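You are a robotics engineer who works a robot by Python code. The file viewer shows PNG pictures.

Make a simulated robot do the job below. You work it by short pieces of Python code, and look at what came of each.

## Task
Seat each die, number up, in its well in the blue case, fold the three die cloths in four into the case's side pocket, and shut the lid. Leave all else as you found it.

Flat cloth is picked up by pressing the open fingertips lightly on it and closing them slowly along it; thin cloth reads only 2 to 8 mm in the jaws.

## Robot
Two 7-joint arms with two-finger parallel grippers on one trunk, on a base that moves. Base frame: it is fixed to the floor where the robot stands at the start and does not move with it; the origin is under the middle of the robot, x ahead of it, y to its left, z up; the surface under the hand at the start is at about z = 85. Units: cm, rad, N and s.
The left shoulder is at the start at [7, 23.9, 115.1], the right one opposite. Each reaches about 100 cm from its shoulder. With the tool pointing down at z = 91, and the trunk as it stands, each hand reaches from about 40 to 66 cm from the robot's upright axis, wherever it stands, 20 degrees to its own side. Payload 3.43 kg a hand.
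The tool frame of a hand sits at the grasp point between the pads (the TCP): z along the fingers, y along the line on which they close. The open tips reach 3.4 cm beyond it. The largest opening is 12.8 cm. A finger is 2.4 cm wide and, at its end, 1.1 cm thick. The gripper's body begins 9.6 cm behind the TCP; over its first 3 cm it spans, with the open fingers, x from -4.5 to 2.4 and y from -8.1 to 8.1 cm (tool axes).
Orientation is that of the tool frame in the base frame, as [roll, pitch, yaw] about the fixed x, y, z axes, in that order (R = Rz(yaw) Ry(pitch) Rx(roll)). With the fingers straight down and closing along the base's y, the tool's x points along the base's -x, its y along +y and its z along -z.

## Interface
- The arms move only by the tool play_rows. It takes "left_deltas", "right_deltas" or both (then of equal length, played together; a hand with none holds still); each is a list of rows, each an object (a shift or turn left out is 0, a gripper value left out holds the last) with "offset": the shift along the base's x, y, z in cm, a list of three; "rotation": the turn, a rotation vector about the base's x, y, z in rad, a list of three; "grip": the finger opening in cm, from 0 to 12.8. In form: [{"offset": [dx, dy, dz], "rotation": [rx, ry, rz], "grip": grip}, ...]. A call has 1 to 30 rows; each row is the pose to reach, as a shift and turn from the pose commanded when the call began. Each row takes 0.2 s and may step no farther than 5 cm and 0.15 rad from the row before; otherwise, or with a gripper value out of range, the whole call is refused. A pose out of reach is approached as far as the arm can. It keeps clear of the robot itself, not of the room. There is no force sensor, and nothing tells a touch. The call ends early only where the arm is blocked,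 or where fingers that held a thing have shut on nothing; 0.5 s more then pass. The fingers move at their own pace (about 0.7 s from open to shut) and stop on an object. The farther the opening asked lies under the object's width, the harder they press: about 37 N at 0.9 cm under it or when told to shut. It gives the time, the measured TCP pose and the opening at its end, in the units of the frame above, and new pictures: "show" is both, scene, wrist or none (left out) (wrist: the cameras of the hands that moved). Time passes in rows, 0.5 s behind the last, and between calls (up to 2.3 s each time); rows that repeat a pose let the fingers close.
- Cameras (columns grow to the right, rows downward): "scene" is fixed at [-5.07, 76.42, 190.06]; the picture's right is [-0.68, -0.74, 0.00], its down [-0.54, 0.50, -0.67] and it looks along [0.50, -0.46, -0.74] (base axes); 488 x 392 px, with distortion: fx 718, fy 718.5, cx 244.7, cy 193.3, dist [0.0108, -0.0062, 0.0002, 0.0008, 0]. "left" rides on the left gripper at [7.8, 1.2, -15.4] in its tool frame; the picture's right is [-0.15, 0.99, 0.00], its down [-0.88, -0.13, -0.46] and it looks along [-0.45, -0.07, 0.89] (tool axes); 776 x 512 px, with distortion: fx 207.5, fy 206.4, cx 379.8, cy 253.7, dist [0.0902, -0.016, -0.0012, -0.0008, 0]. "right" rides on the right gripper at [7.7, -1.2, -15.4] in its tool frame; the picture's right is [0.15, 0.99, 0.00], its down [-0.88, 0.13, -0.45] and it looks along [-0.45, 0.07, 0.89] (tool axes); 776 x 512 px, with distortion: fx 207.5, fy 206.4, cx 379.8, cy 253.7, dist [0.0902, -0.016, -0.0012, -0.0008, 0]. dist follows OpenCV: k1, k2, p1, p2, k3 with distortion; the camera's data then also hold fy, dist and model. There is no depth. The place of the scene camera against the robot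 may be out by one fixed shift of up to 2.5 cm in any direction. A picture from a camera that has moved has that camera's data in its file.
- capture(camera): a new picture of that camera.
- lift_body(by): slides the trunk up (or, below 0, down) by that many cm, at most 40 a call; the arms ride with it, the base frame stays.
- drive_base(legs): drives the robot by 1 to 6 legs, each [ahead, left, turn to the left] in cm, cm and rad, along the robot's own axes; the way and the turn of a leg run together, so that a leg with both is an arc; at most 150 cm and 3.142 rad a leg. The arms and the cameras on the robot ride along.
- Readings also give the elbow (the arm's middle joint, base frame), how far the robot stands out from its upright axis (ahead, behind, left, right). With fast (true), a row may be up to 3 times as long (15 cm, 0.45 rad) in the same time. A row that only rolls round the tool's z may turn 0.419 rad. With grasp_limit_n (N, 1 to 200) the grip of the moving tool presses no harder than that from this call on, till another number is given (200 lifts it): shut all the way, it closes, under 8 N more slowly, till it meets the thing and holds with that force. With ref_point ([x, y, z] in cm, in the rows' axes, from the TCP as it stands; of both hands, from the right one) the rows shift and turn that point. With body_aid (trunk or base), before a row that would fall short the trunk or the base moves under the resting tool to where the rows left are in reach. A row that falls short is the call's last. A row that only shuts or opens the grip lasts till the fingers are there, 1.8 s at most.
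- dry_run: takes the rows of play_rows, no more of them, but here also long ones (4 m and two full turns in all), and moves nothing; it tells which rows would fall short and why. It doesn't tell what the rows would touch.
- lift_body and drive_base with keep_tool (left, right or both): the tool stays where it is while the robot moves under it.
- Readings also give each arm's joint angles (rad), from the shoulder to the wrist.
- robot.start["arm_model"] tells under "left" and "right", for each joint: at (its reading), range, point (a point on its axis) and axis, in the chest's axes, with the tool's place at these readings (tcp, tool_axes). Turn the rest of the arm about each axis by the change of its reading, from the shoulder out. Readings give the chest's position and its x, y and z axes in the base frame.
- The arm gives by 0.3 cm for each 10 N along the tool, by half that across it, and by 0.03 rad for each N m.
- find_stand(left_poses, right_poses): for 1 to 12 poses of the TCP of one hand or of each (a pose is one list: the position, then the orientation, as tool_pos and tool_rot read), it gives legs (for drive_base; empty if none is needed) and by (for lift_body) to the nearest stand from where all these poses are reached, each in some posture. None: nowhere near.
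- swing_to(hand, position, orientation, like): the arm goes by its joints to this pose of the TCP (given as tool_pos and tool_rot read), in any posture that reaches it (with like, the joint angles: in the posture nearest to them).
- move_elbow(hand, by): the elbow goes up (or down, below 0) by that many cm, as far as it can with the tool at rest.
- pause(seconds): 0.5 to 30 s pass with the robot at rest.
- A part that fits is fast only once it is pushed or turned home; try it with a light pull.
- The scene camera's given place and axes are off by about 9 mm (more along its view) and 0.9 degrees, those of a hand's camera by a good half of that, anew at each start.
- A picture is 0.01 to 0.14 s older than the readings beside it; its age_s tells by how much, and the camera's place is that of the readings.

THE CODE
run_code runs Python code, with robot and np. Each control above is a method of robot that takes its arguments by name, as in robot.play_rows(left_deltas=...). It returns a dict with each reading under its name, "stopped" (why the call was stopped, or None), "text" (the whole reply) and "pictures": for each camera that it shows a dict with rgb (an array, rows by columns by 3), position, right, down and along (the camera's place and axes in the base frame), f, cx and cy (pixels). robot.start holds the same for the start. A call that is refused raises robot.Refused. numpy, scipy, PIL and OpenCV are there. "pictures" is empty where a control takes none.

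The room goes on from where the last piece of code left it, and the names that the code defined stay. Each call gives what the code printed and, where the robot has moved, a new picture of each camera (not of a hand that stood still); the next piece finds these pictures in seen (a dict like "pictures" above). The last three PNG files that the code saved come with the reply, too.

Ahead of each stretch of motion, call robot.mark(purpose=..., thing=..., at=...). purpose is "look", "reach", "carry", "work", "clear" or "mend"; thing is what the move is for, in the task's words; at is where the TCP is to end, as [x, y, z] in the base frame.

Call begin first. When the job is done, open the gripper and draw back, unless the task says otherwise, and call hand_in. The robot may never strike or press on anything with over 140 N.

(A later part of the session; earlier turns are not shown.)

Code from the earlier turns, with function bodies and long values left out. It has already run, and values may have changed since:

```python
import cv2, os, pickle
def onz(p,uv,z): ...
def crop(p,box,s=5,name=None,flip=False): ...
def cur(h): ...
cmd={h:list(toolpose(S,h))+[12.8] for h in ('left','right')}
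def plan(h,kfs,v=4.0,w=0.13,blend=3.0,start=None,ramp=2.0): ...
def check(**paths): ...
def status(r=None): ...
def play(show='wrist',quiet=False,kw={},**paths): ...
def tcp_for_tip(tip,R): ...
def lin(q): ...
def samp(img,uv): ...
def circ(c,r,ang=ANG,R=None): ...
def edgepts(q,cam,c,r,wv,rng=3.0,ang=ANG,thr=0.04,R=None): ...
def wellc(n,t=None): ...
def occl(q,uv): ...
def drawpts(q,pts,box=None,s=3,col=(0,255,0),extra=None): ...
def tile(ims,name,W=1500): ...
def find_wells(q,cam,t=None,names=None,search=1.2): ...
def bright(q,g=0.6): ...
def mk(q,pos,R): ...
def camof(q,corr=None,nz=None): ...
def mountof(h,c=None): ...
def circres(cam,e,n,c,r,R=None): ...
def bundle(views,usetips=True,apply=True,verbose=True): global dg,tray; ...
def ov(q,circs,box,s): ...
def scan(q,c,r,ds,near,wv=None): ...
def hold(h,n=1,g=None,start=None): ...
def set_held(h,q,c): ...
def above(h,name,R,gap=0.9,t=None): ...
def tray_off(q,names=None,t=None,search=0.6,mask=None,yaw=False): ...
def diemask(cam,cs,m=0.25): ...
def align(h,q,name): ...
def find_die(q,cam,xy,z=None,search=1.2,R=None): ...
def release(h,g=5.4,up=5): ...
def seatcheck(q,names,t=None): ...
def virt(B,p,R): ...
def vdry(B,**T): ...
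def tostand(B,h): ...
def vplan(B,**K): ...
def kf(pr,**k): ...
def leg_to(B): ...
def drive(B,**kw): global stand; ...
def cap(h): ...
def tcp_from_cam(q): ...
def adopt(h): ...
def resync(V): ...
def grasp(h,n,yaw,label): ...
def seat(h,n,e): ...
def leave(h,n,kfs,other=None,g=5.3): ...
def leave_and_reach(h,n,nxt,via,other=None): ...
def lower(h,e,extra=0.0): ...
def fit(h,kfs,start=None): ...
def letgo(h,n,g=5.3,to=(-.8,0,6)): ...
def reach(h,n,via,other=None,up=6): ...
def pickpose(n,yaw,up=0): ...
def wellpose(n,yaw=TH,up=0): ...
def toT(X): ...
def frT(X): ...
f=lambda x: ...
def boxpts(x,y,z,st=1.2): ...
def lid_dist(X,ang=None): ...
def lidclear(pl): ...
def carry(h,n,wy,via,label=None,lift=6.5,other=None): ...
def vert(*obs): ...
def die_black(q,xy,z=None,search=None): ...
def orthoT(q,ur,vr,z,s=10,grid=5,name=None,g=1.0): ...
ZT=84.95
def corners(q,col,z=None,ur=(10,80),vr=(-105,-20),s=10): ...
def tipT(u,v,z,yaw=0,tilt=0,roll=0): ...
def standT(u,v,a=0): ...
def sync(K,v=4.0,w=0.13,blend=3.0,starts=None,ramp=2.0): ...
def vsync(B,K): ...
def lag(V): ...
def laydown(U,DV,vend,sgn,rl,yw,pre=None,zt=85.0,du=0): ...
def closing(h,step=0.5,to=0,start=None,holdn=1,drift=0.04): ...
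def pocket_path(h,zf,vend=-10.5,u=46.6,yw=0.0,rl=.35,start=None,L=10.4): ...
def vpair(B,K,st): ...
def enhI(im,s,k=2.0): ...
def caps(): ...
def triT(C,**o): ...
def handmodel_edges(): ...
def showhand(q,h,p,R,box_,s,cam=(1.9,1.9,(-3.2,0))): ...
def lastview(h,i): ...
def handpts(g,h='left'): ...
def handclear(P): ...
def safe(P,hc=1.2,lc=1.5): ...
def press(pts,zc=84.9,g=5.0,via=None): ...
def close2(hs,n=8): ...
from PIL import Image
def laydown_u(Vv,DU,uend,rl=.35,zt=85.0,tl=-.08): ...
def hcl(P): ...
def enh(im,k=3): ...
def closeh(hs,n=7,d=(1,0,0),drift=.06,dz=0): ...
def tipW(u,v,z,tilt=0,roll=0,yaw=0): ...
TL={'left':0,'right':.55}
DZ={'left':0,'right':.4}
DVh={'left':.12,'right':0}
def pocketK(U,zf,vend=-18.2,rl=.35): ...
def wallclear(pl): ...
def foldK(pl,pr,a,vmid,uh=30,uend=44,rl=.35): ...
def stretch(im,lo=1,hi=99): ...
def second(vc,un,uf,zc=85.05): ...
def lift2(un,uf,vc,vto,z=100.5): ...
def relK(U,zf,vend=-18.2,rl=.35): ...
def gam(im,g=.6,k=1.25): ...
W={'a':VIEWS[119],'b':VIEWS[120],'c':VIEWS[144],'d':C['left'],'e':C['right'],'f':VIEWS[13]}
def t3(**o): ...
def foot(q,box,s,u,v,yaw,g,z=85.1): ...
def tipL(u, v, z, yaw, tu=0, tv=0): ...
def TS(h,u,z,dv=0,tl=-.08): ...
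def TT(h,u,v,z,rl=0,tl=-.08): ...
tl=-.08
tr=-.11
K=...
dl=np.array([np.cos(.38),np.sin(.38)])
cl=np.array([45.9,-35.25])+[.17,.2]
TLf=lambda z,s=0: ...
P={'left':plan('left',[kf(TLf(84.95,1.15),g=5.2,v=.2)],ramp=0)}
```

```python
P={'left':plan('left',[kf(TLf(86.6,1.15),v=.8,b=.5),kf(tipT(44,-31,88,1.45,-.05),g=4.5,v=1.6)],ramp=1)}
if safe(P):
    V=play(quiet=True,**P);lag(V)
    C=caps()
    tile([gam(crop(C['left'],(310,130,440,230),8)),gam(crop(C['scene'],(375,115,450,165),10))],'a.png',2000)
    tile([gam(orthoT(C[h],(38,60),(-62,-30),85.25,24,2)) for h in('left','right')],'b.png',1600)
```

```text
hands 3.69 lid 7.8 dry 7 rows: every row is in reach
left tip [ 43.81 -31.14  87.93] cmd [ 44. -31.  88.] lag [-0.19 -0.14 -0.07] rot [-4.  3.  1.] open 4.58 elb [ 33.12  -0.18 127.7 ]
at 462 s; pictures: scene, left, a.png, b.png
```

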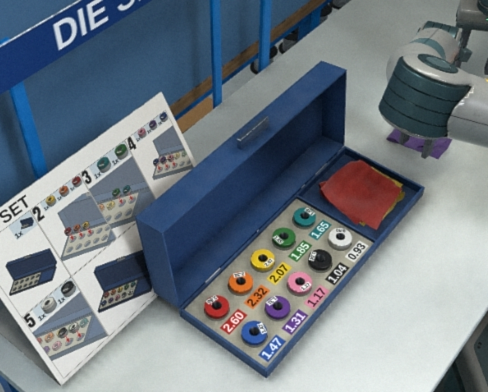

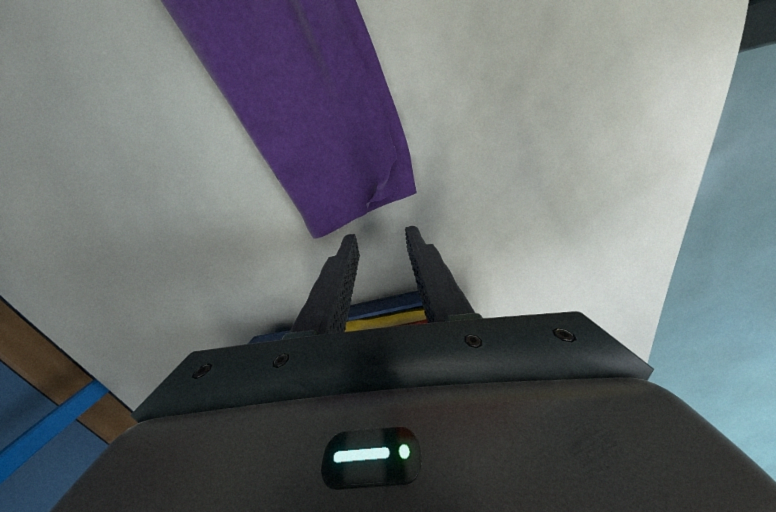

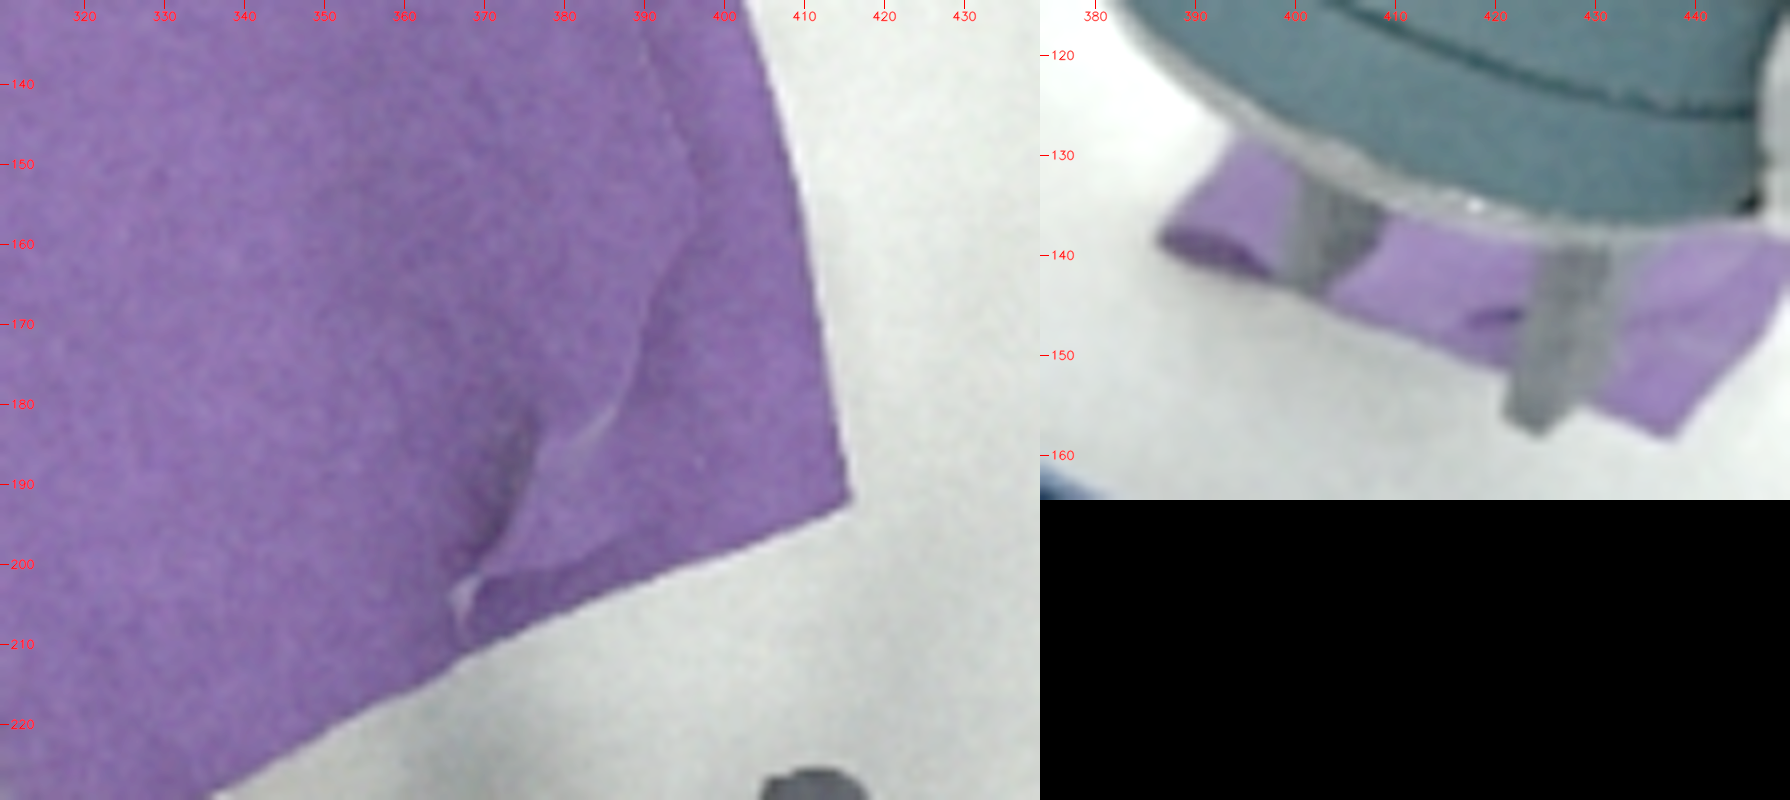

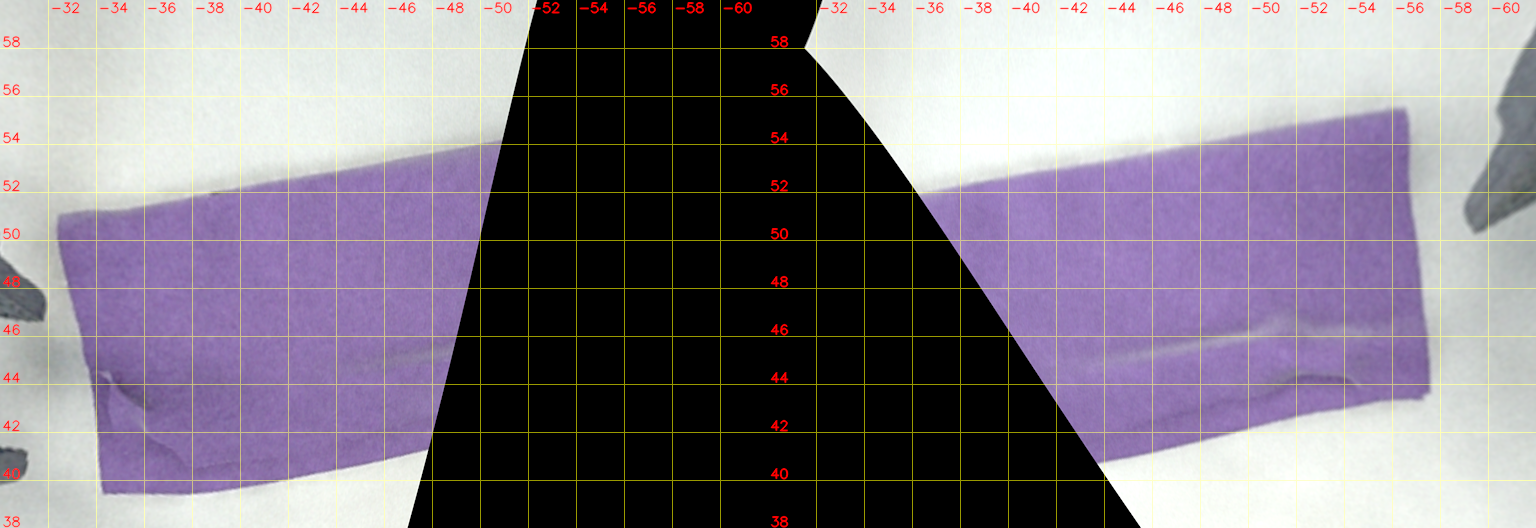

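```python
ims=[cap('left')['rgb'].astype(np.float32) for _ in range(6)]
m=np.mean(ims,0);g=m[160:225,350:425].sum(2);g=cv2.resize(g,None,fx=12,fy=12,interpolation=cv2.INTER_CUBIC)
a,b=np.percentile(g[:500,:600],[1,99]);Image.fromarray(np.clip((g-a)/(b-a)*230,0,255).astype(np.uint8)).save('a.png')
print(toT(np.ravel(onz(camof(C['left']),np.array((389,195.)),85.3))),toT(np.ravel(onz(camof(C['left']),np.array((416,192.5)),85.15))))
```

```text
[ 42.07 -34.74  85.3 ] [ 39.43 -34.25  85.15]
at 462 s; pictures: a.png
```

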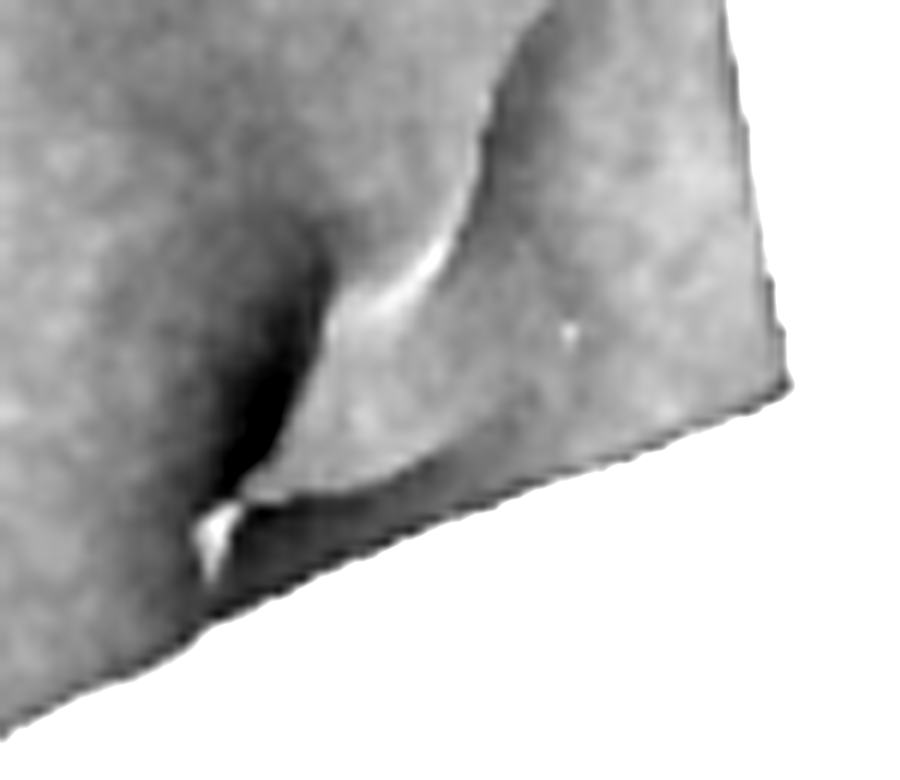

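```python
ya=.13;pn=(44.85,-45.55);pf=(51.7,-44.7)
via={'left':[kf(tipT(54,-33,92,1.05,-.05),g=5),kf(tipT(56,-41,91.5,.28,-.03),g=5.5)],
     'right':[kf(tipT(44.5,-57,92,-.7,.3),g=5.5),kf(tipT(43.3,-49,91.5,-.02,.55),g=5.5)]}
pts={'left':(*pf,ya,0),'right':(*pn,ya,.55)};ZC={'left':85.03,'right':85.46}
K={h:via[h]+[kf(tipT(u,v,88,yw,tl),g=5.5),kf(tipT(u,v,ZC[h]+.9,yw,tl),v=1.5,b=0),kf(tipT(u,v,ZC[h],yw,tl),v=.4)] for h,(u,v,yw,tl) in pts.items()}
P=sync(K);print(hcl(P))
robot.mark(purpose='reach',thing='purple die cloth',at=list(P['left'][-1][0]))
if safe(P):
    V=play(quiet=True,**P);lag(V)
    tile([gam(crop(V['right'],(220,170,540,300),4)),gam(orthoT(V['left'],(37,58),(-61,-29),ZT+.3,22,2))],'a.png')
```

```text
[7.4 6.9 6.7 6.3 6.  5.4 5.1 5.4 6.5 7.7 6.4 2.9 2.  1.9 1.9 1.9 1.9]
hands 1.93 lid 6.2 dry 17 rows: every row is in reach
right tip [ 44.93 -45.57  85.72] cmd [ 44.85 -45.55  85.46] lag [ 0.08 -0.02  0.26] rot [-0. -5.  3.] open 5.54 elb [ 39.71 -70.06 132.2 ]
left tip [ 51.67 -44.74  85.18] cmd [ 51.7  -44.7   85.03] lag [-0.03 -0.04  0.15] rot [-2.  1.  3.] open 5.47 elb [ 41.27 -14.3  123.1 ]
at 465 s; pictures: scene, right, left, a.png
```

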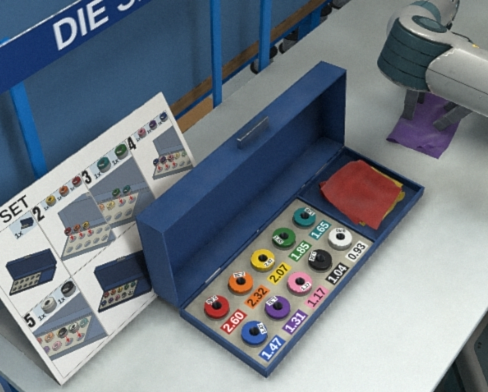

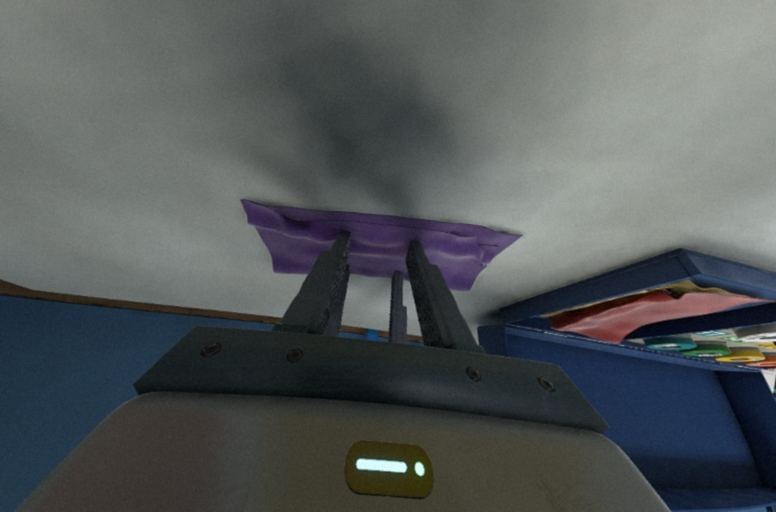

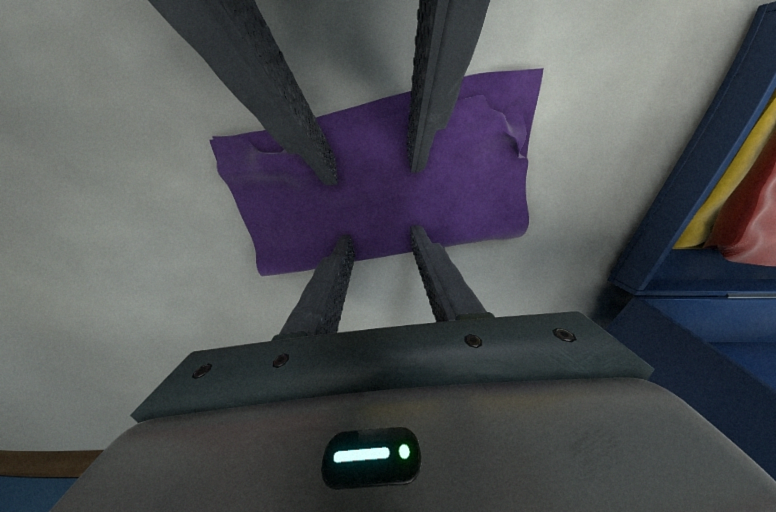

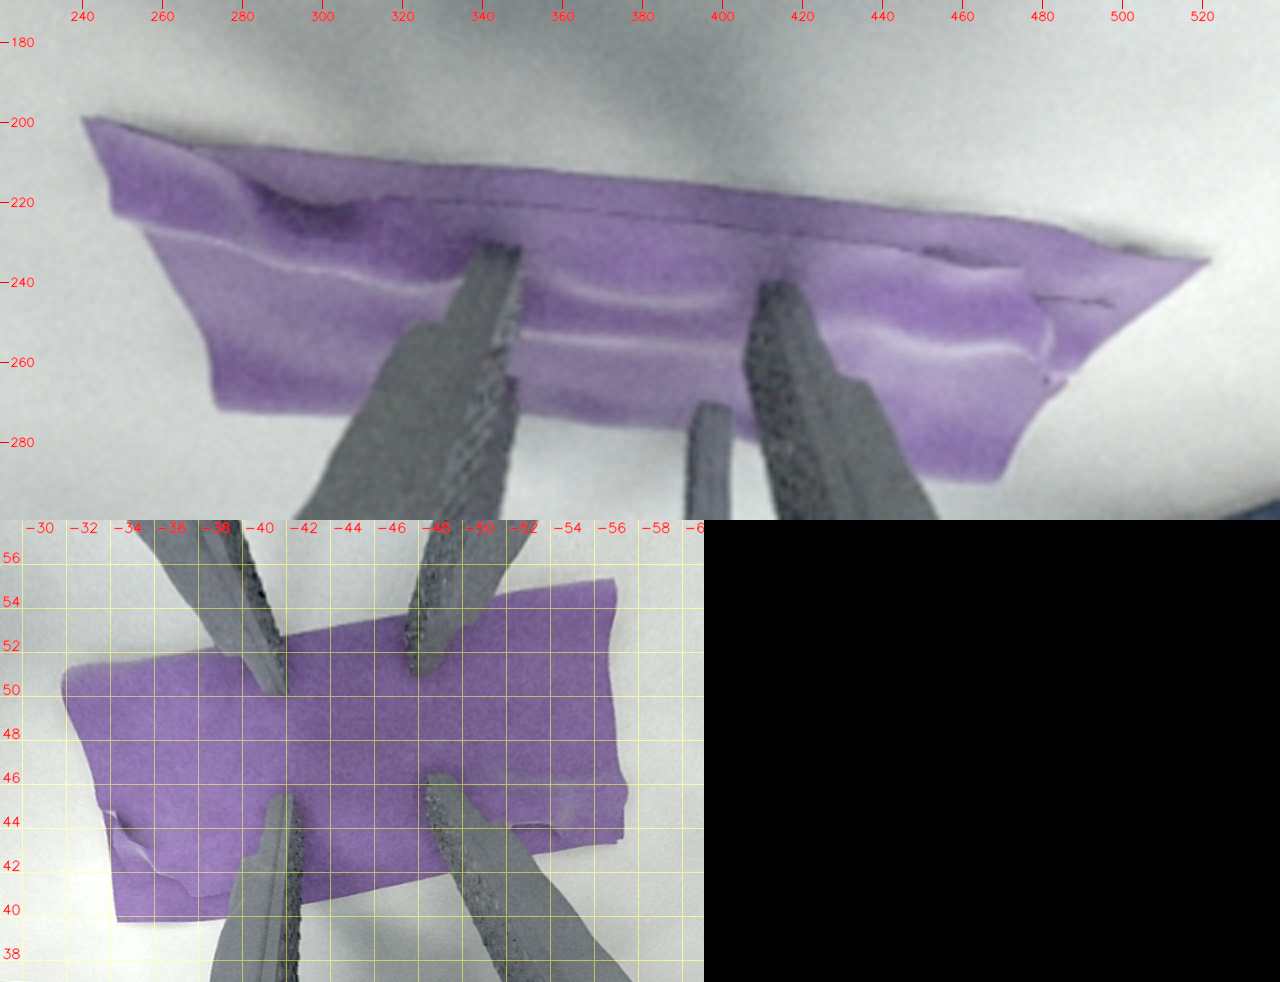

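```python
robot.mark(purpose='work',thing='purple die cloth',at=list(cmd['left'][0]))
Pc=closeh(('left','right'),n=7,d=(-np.cos(ya),-np.sin(ya),0),drift=.16)
for h in Pc:
    st=Pc[h][-1];Pc[h][-1]=(st[0]+frT([-.16,0,.08]),st[1],0)
V=play(quiet=True,**Pc);lag(V)
tile([gam(crop(V['right'],(250,180,510,300),4)),gam(crop(V['left'],(230,60,520,290),3))],'a.png',2000)
```

```text
right tip [ 43.78 -45.75  85.73] cmd [ 43.58 -45.7   85.54] lag [ 0.2  -0.05  0.19] rot [-1. -8.  2.] open 0.26 elb [ 39.75 -69.77 132.1 ]
left tip [ 50.35 -44.95  85.23] cmd [ 50.43 -44.85  85.11] lag [-0.08 -0.1   0.12] rot [-6. -1. -0.] open 0.31 elb [ 41.2  -14.09 123.3 ]
at 467 s; pictures: scene, right, left, a.png
```

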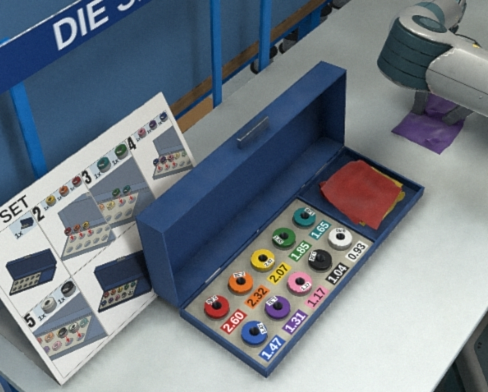

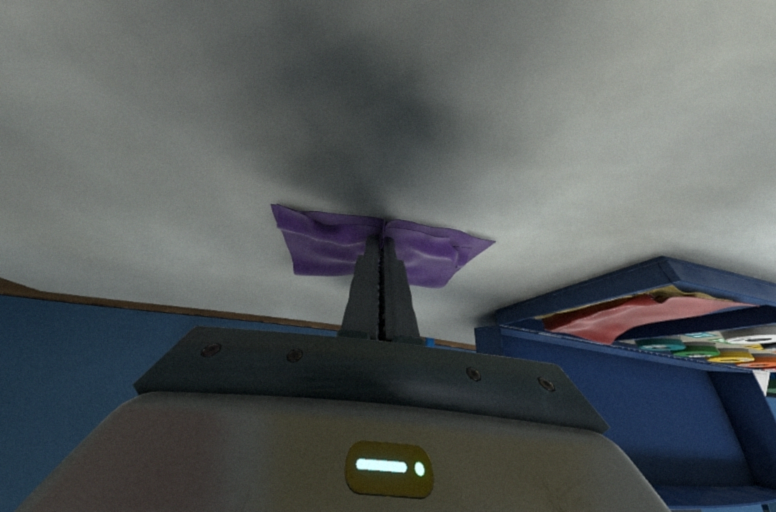

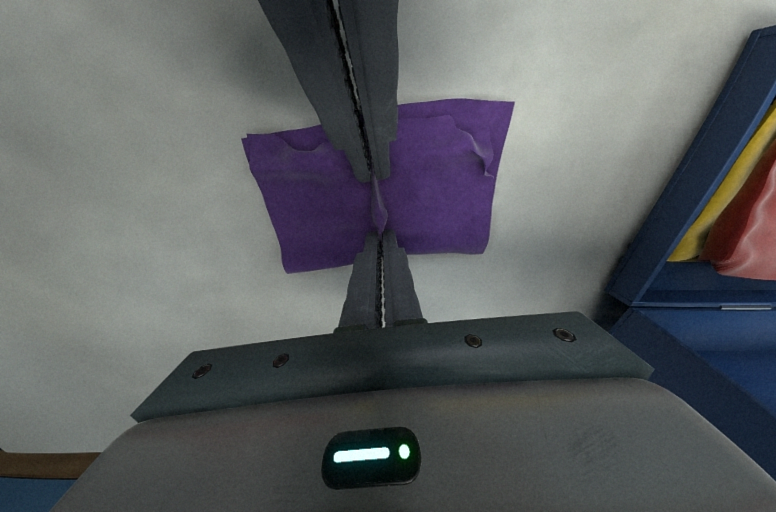

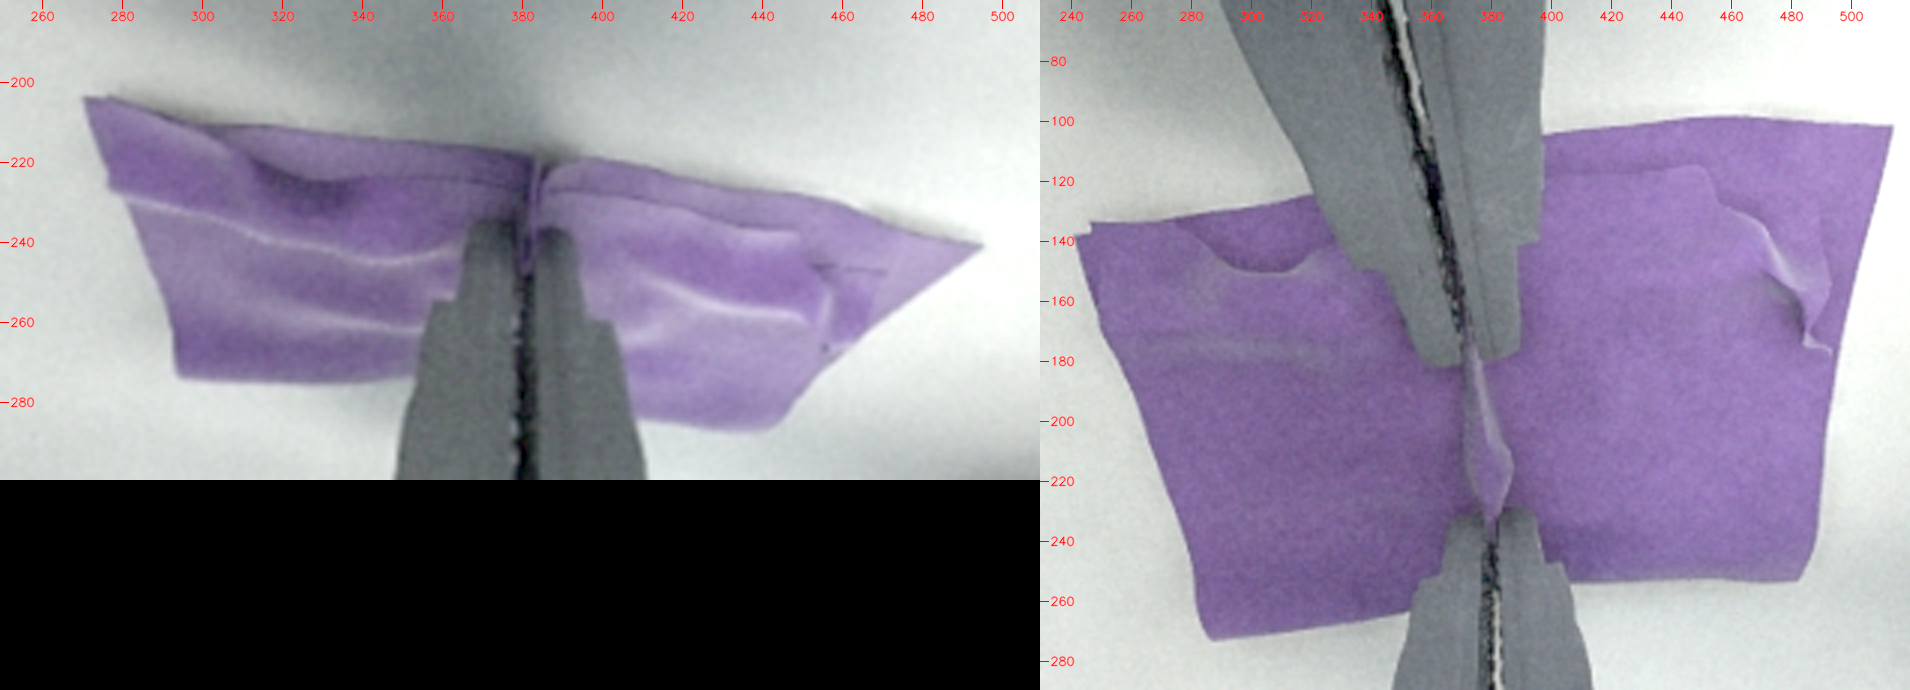

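```python
W['s']=cap('scene')
tile([gam(crop(W['k'],(530,5,776,245),4),.8,1),gam(crop(W['s'],(310,140,430,250),7),.8,1)],'a.png',2000)
UP={'left':50.6,'right':43.7}
K,_=pocketK(UP,87.0);K2=relK(UP,87.0)
for B in [(-7,-21.7),(-10,-21.7)]:
    vsync(standT(*B),{h:[kf(tipW(UP[h]-3.4,-4.7,101.5,TL[h]))]+K[h]+K2[h] for h in K})
```

```text
dry 29 rows: every row is in reach
dry 29 rows: every row is in reach
at 467 s; pictures: scene, a.png
```

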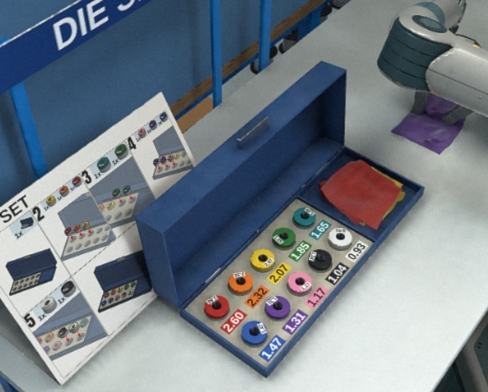

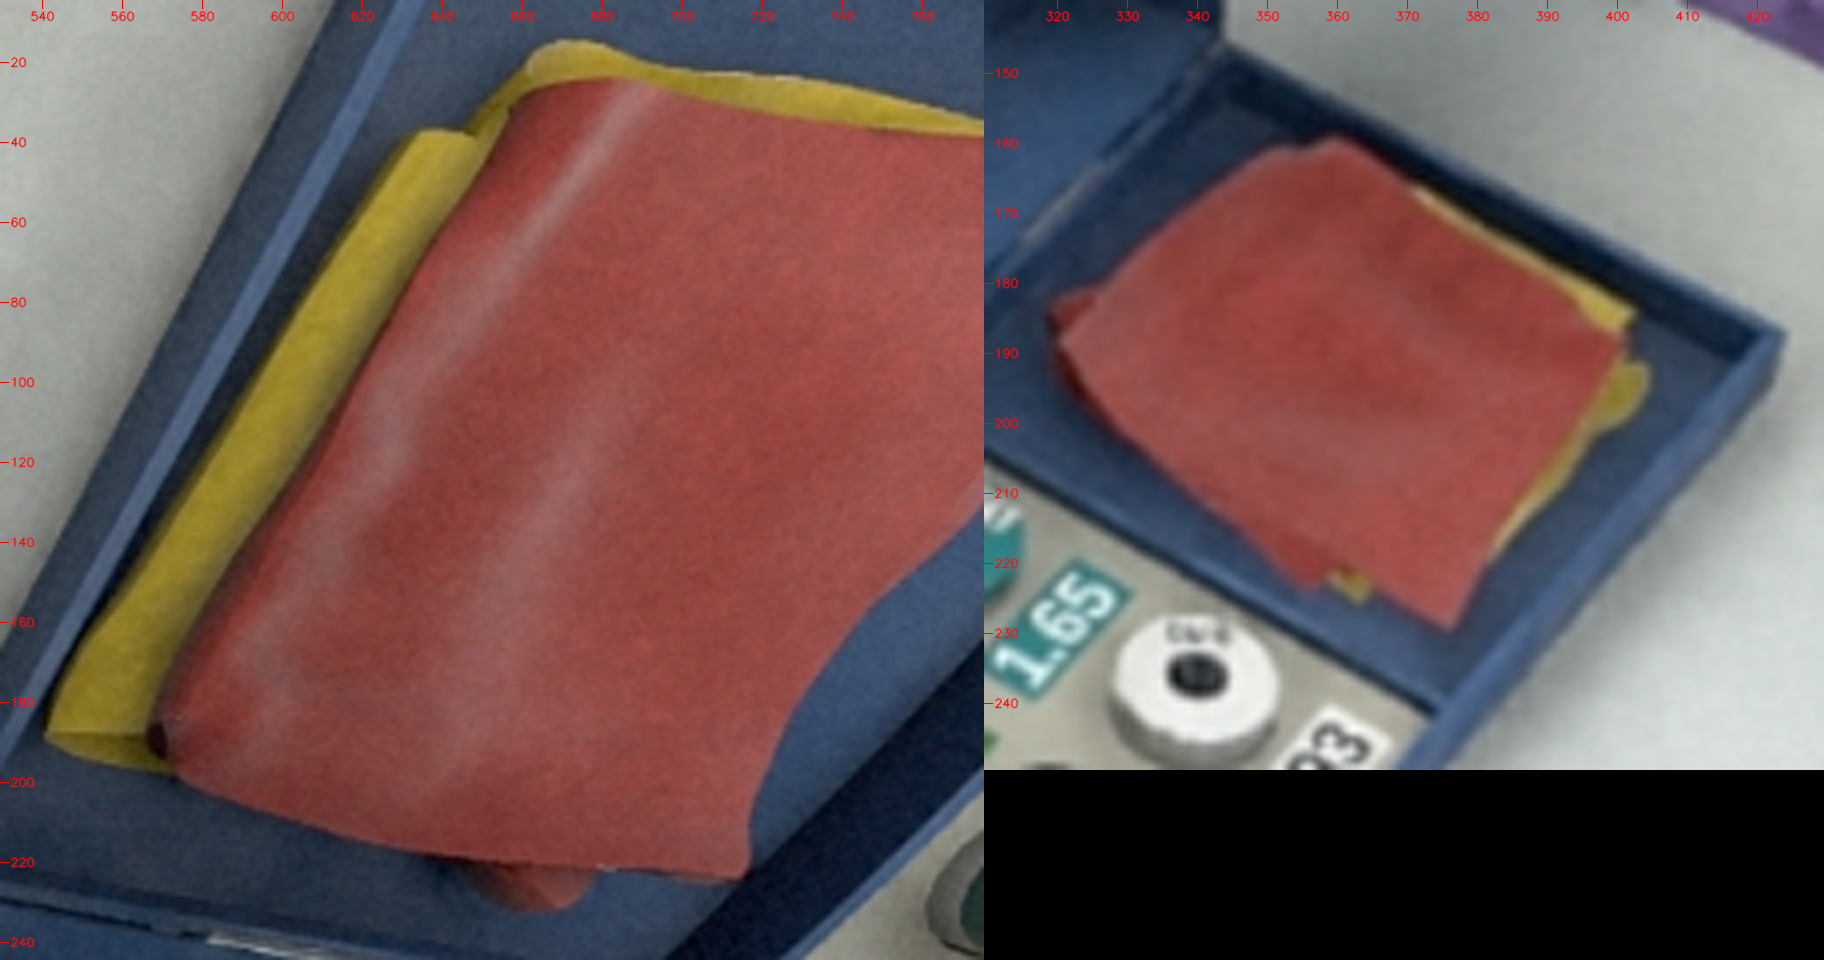

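```python
print('far right',t3(k=(572,187),s=(360,159.3)),'near right',t3(k=(664,26),s=(401,188)),'far left',t3(k=(716,223),s=(320,188.5)))
Kl={'left':[kf(tipW(50.4,-44.85,88,0,0,ya),v=1.2),kf(tipW(50,-44,97.5,0,0,ya*.6),v=2.2),kf(tipW(47.2,-32,101.8,0),v=2.5)],
    'right':[kf(tipW(43.5,-45.7,88.4,.55,0,ya),v=1.2),kf(tipW(43.05,-44.55,97.9,.55,0,ya*.6),v=2.2),kf(tipW(40.25,-32.05,102.2,.55),v=2.5)]}
P=sync(Kl,ramp=3)
robot.mark(purpose='work',thing='purple die cloth',at=list(P['left'][-1][0]))
if safe(P):
    V=play(quiet=True,**P);lag(V)
    C=caps()
    tile([gam(crop(C['right'],(345,135,425,260),6)),gam(crop(C['left'],(340,160,430,260),6)),gam(crop(C['scene'],(380,60,488,165),6))],'a.png',1800)
```

```text
far right (array([ 51.  , -20.25,  88.71]), [array([ 0.6, -2.5]), array([-1. , -0.5])]) near right (array([ 40.62, -19.9 ,  87.27]), [array([-0.6,  2.4]), array([0.6, 0.1])]) far left (array([52.43, -8.5 , 88.6 ]), [array([-0.6,  1.6]), array([0.6, 0.4])])
hands 1.93 lid 11.5 dry 16 rows: every row is in reach
right tip [ 40.3  -32.08 102.16] cmd [ 40.25 -32.05 102.2 ] lag [ 0.05 -0.03 -0.04] rot [ 3. -3.  2.] open 0.26 elb [ 30.85 -60.79 142.9 ]
left tip [ 47.18 -32.06 101.77] cmd [ 47.2 -32.  101.8] lag [-0.02 -0.06 -0.03] rot [ 0.  0. -0.] open 0.31 elb [ 32.71  -1.64 131.2 ]
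at 472 s; pictures: scene, right, left, a.png
```

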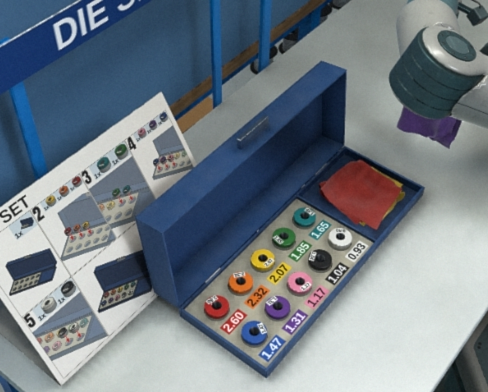

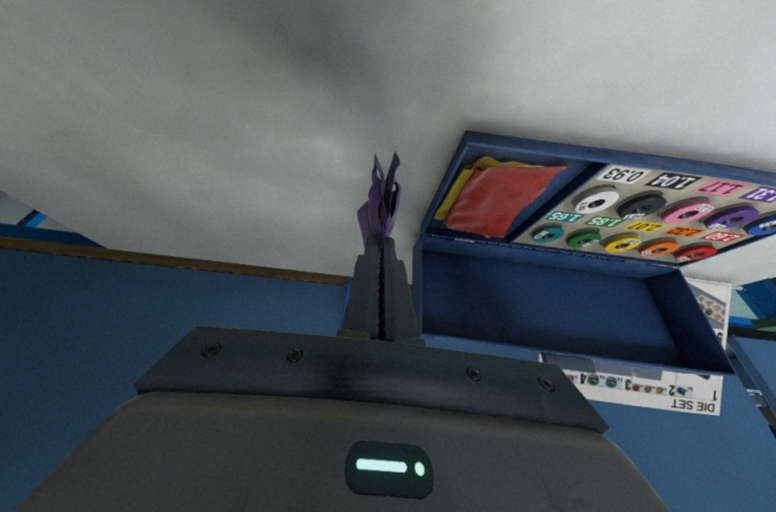

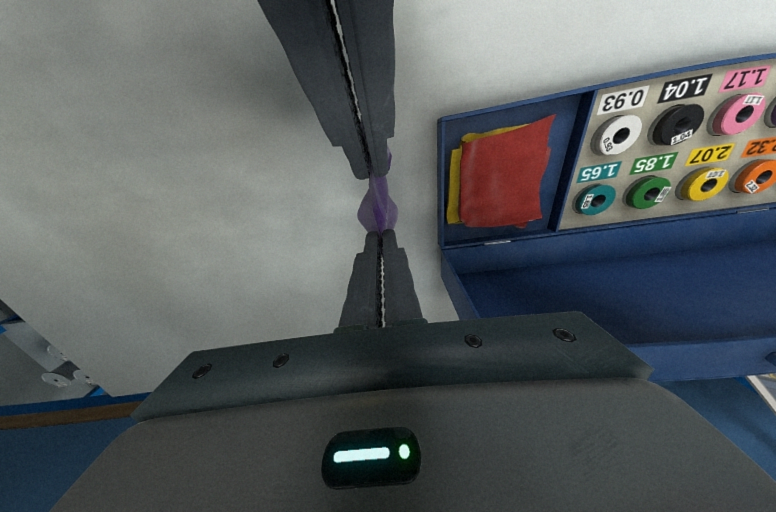

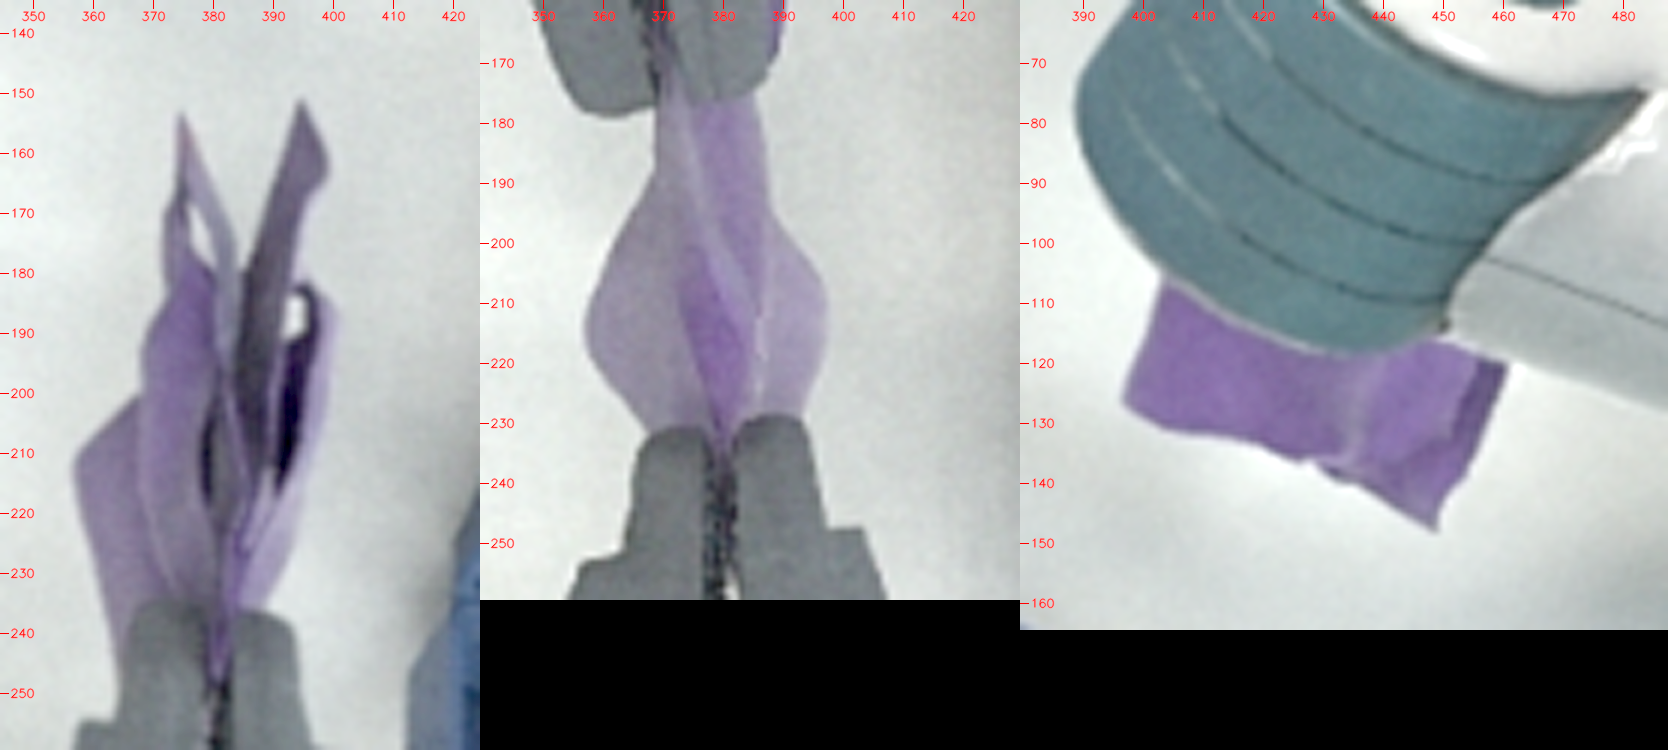

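```python
robot.mark(purpose='carry',thing='purple die cloth',at=list(tipW(50.7,-18.2,88.5,0,.35)[0]))
drive(standT(-7.7,-22.3))
V={h:cap(h) for h in('left','right')};resync(V);lag(V)
```

```text
left [ 46.5    1.26 105.15] err [-0.02  0.35 -0.05] [-2. -0.  6.] open 0.31 q [ 2.06  0.65 -1.83  1.95 -1.2   1.47 -1.91] elb [27.8, 29.3, 131.1]
right [ 37.89   0.05 105.09] err [ 0.01  0.37 -0.01] [ 2. -3.  5.] open 0.26 q [ 2.33 -0.21 -1.85  1.95 -1.5   1.19 -1.02] elb [34.3, -29.5, 142.9]
t 474.2 base [-4.35, -23.24, 0.138] chest [-4.02, -22.76, 115.09] stopped None
left [ 46.45   1.16 105.16] [ 46.5    1.26 105.15]
right [ 37.91  -0.18 105.05] [ 37.89   0.05 105.09]
left tip [ 46.13  -5.56 101.76] cmd [ 46.13  -5.56 101.76] lag [0. 0. 0.] rot [0. 0. 0.] open 0.31 elb [ 31.74  24.98 131.1 ]
right tip [ 39.27  -5.65 102.15] cmd [ 39.27  -5.65 102.15] lag [0. 0. 0.] rot [0. 0. 0.] open 0.26 elb [ 29.68 -34.14 142.9 ]
at 475 s; pictures: scene, right, left
```

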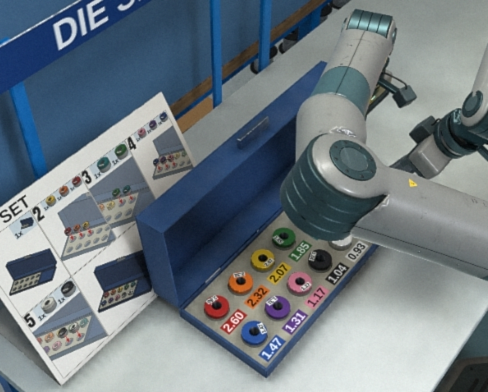

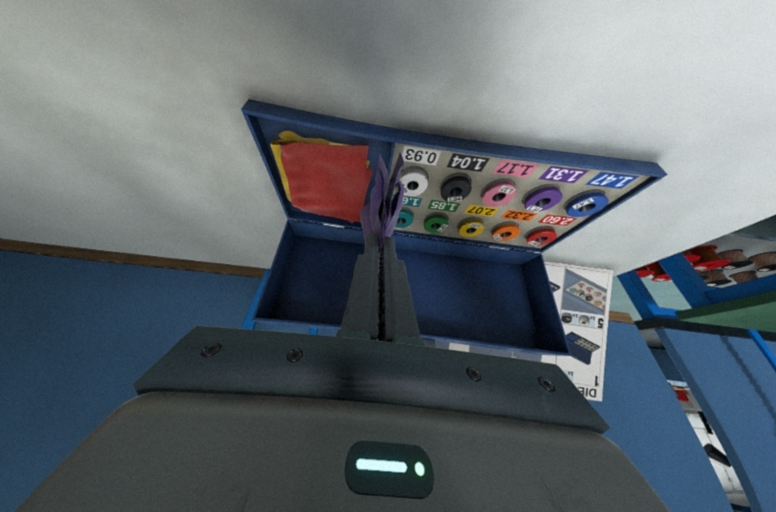

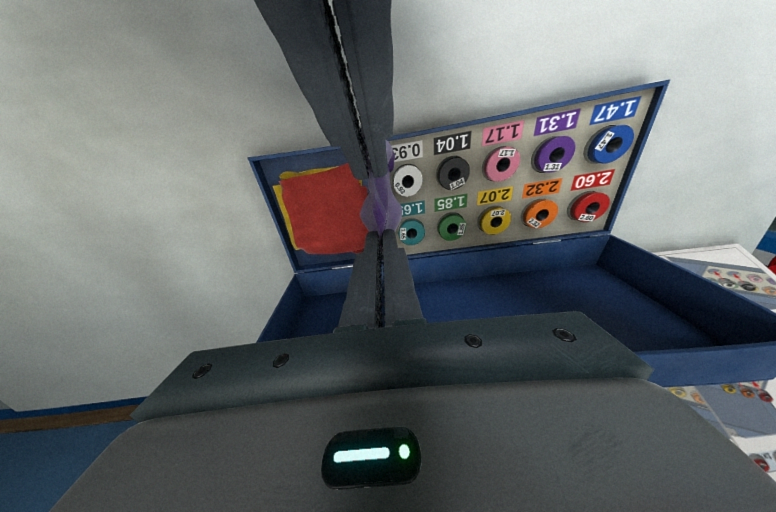

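```python
UP={'left':50.7,'right':43.8};zf=87.55;ve=-18.8
T=lambda h,v,z,f:tipW(UP[h],v+DVh[h]-.08,z+DZ[h],TL[h],.35*f)
K={h:[kf(T(h,-7.9,100,0),v=1.6),kf(T(h,-8.8,97.3,.15),v=1.3),kf(T(h,-11.7,94.4,.4),v=1.3),kf(T(h,-16.9,89.5,.9),v=1.4),kf(T(h,ve,88.6,1),v=1.1)] for h in UP}
P=sync(K,blend=1.5);P2=sync(relK(UP,zf,ve),starts={h:P[h][-1] for h in P},blend=.8,ramp=1)
print([wallclear(P[h]+P2[h]) for h in P])
if safe({h:P[h]+P2[h] for h in P}):
    V=play(quiet=True,**P);lag(V)
    tile([gam(orthoT(V['left'],(34,58),(-26,-2),87.5,25,0),.8,1.1),gam(crop(cap('scene'),(310,140,430,250),5),.8,1.1)],'a.png')
```

```text
[np.float64(1.68), np.float64(1.62)]
hands 1.93 lid 2.4 dry 28 rows: every row is in reach
right tip [ 43.8  -18.81  88.98] cmd [ 43.8  -18.88  89.  ] lag [ 0.    0.07 -0.02] rot [-2. -1.  0.] open 0.26 elb [ 38.7  -52.03 131.  ]
left tip [ 50.69 -18.76  88.64] cmd [ 50.7  -18.76  88.6 ] lag [-0.01 -0.    0.04] rot [0. 1. 4.] open 0.31 elb [ 40.96   2.31 126.  ]
at 481 s; pictures: scene, right, left, a.png
```

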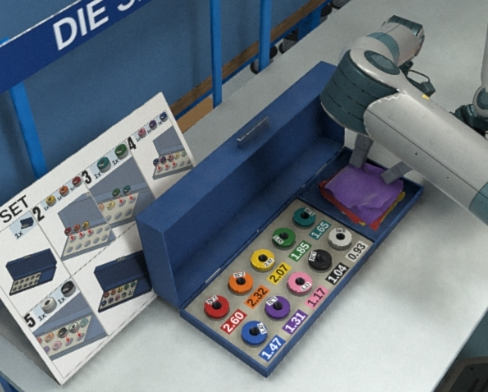

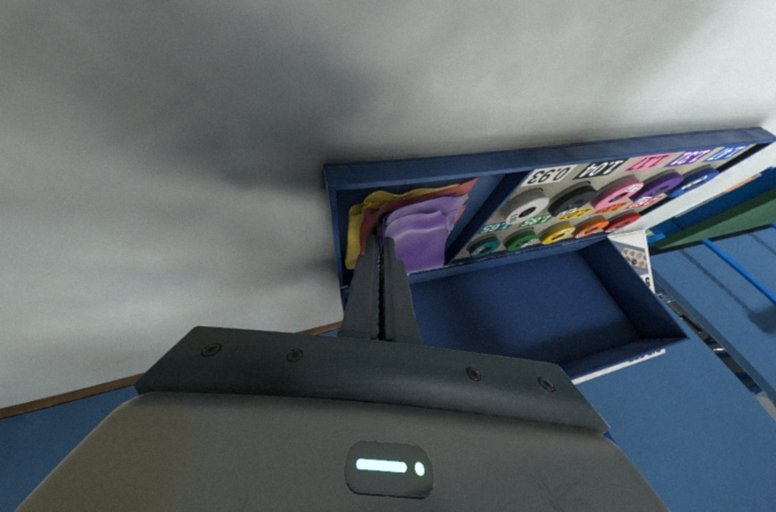

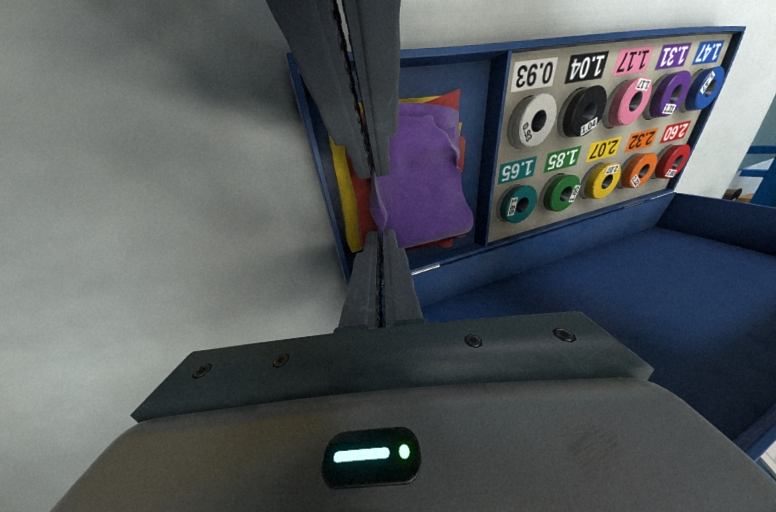

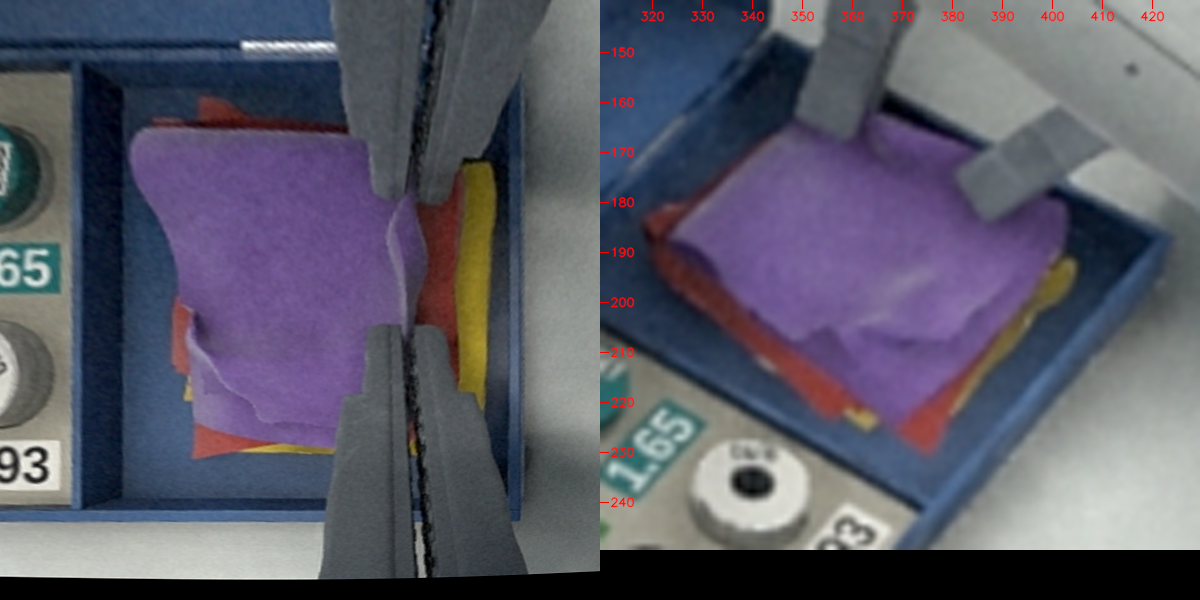

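```python
robot.mark(purpose='clear',thing='purple die cloth',at=list(P2['left'][-1][0]))
if safe(P2):
    V=play(quiet=True,**P2);lag(V)
    C=caps()
    tile([gam(orthoT(C['left'],(34,58),(-26,-2),87.5,25,0),.8,1.1),gam(crop(C['scene'],(310,140,430,250),5),.8,1.1),gam(crop(C['right'],(380,110,560,260),5),.8,1.1)],'a.png')
```

```text
hands 1.93 lid 2.5 dry 9 rows: every row is in reach
right tip [ 43.76 -24.73  96.92] cmd [ 43.8  -24.8   96.95] lag [-0.04  0.07 -0.03] rot [ 1. -0.  2.] open 2.06 elb [ 31.71 -52.12 142.7 ]
left tip [ 50.81 -24.71  96.58] cmd [ 50.7  -24.68  96.55] lag [ 0.11 -0.03  0.03] rot [ 1. -3.  2.] open 2.11 elb [ 40.03   4.27 128.9 ]
at 483 s; pictures: scene, right, left, a.png
```

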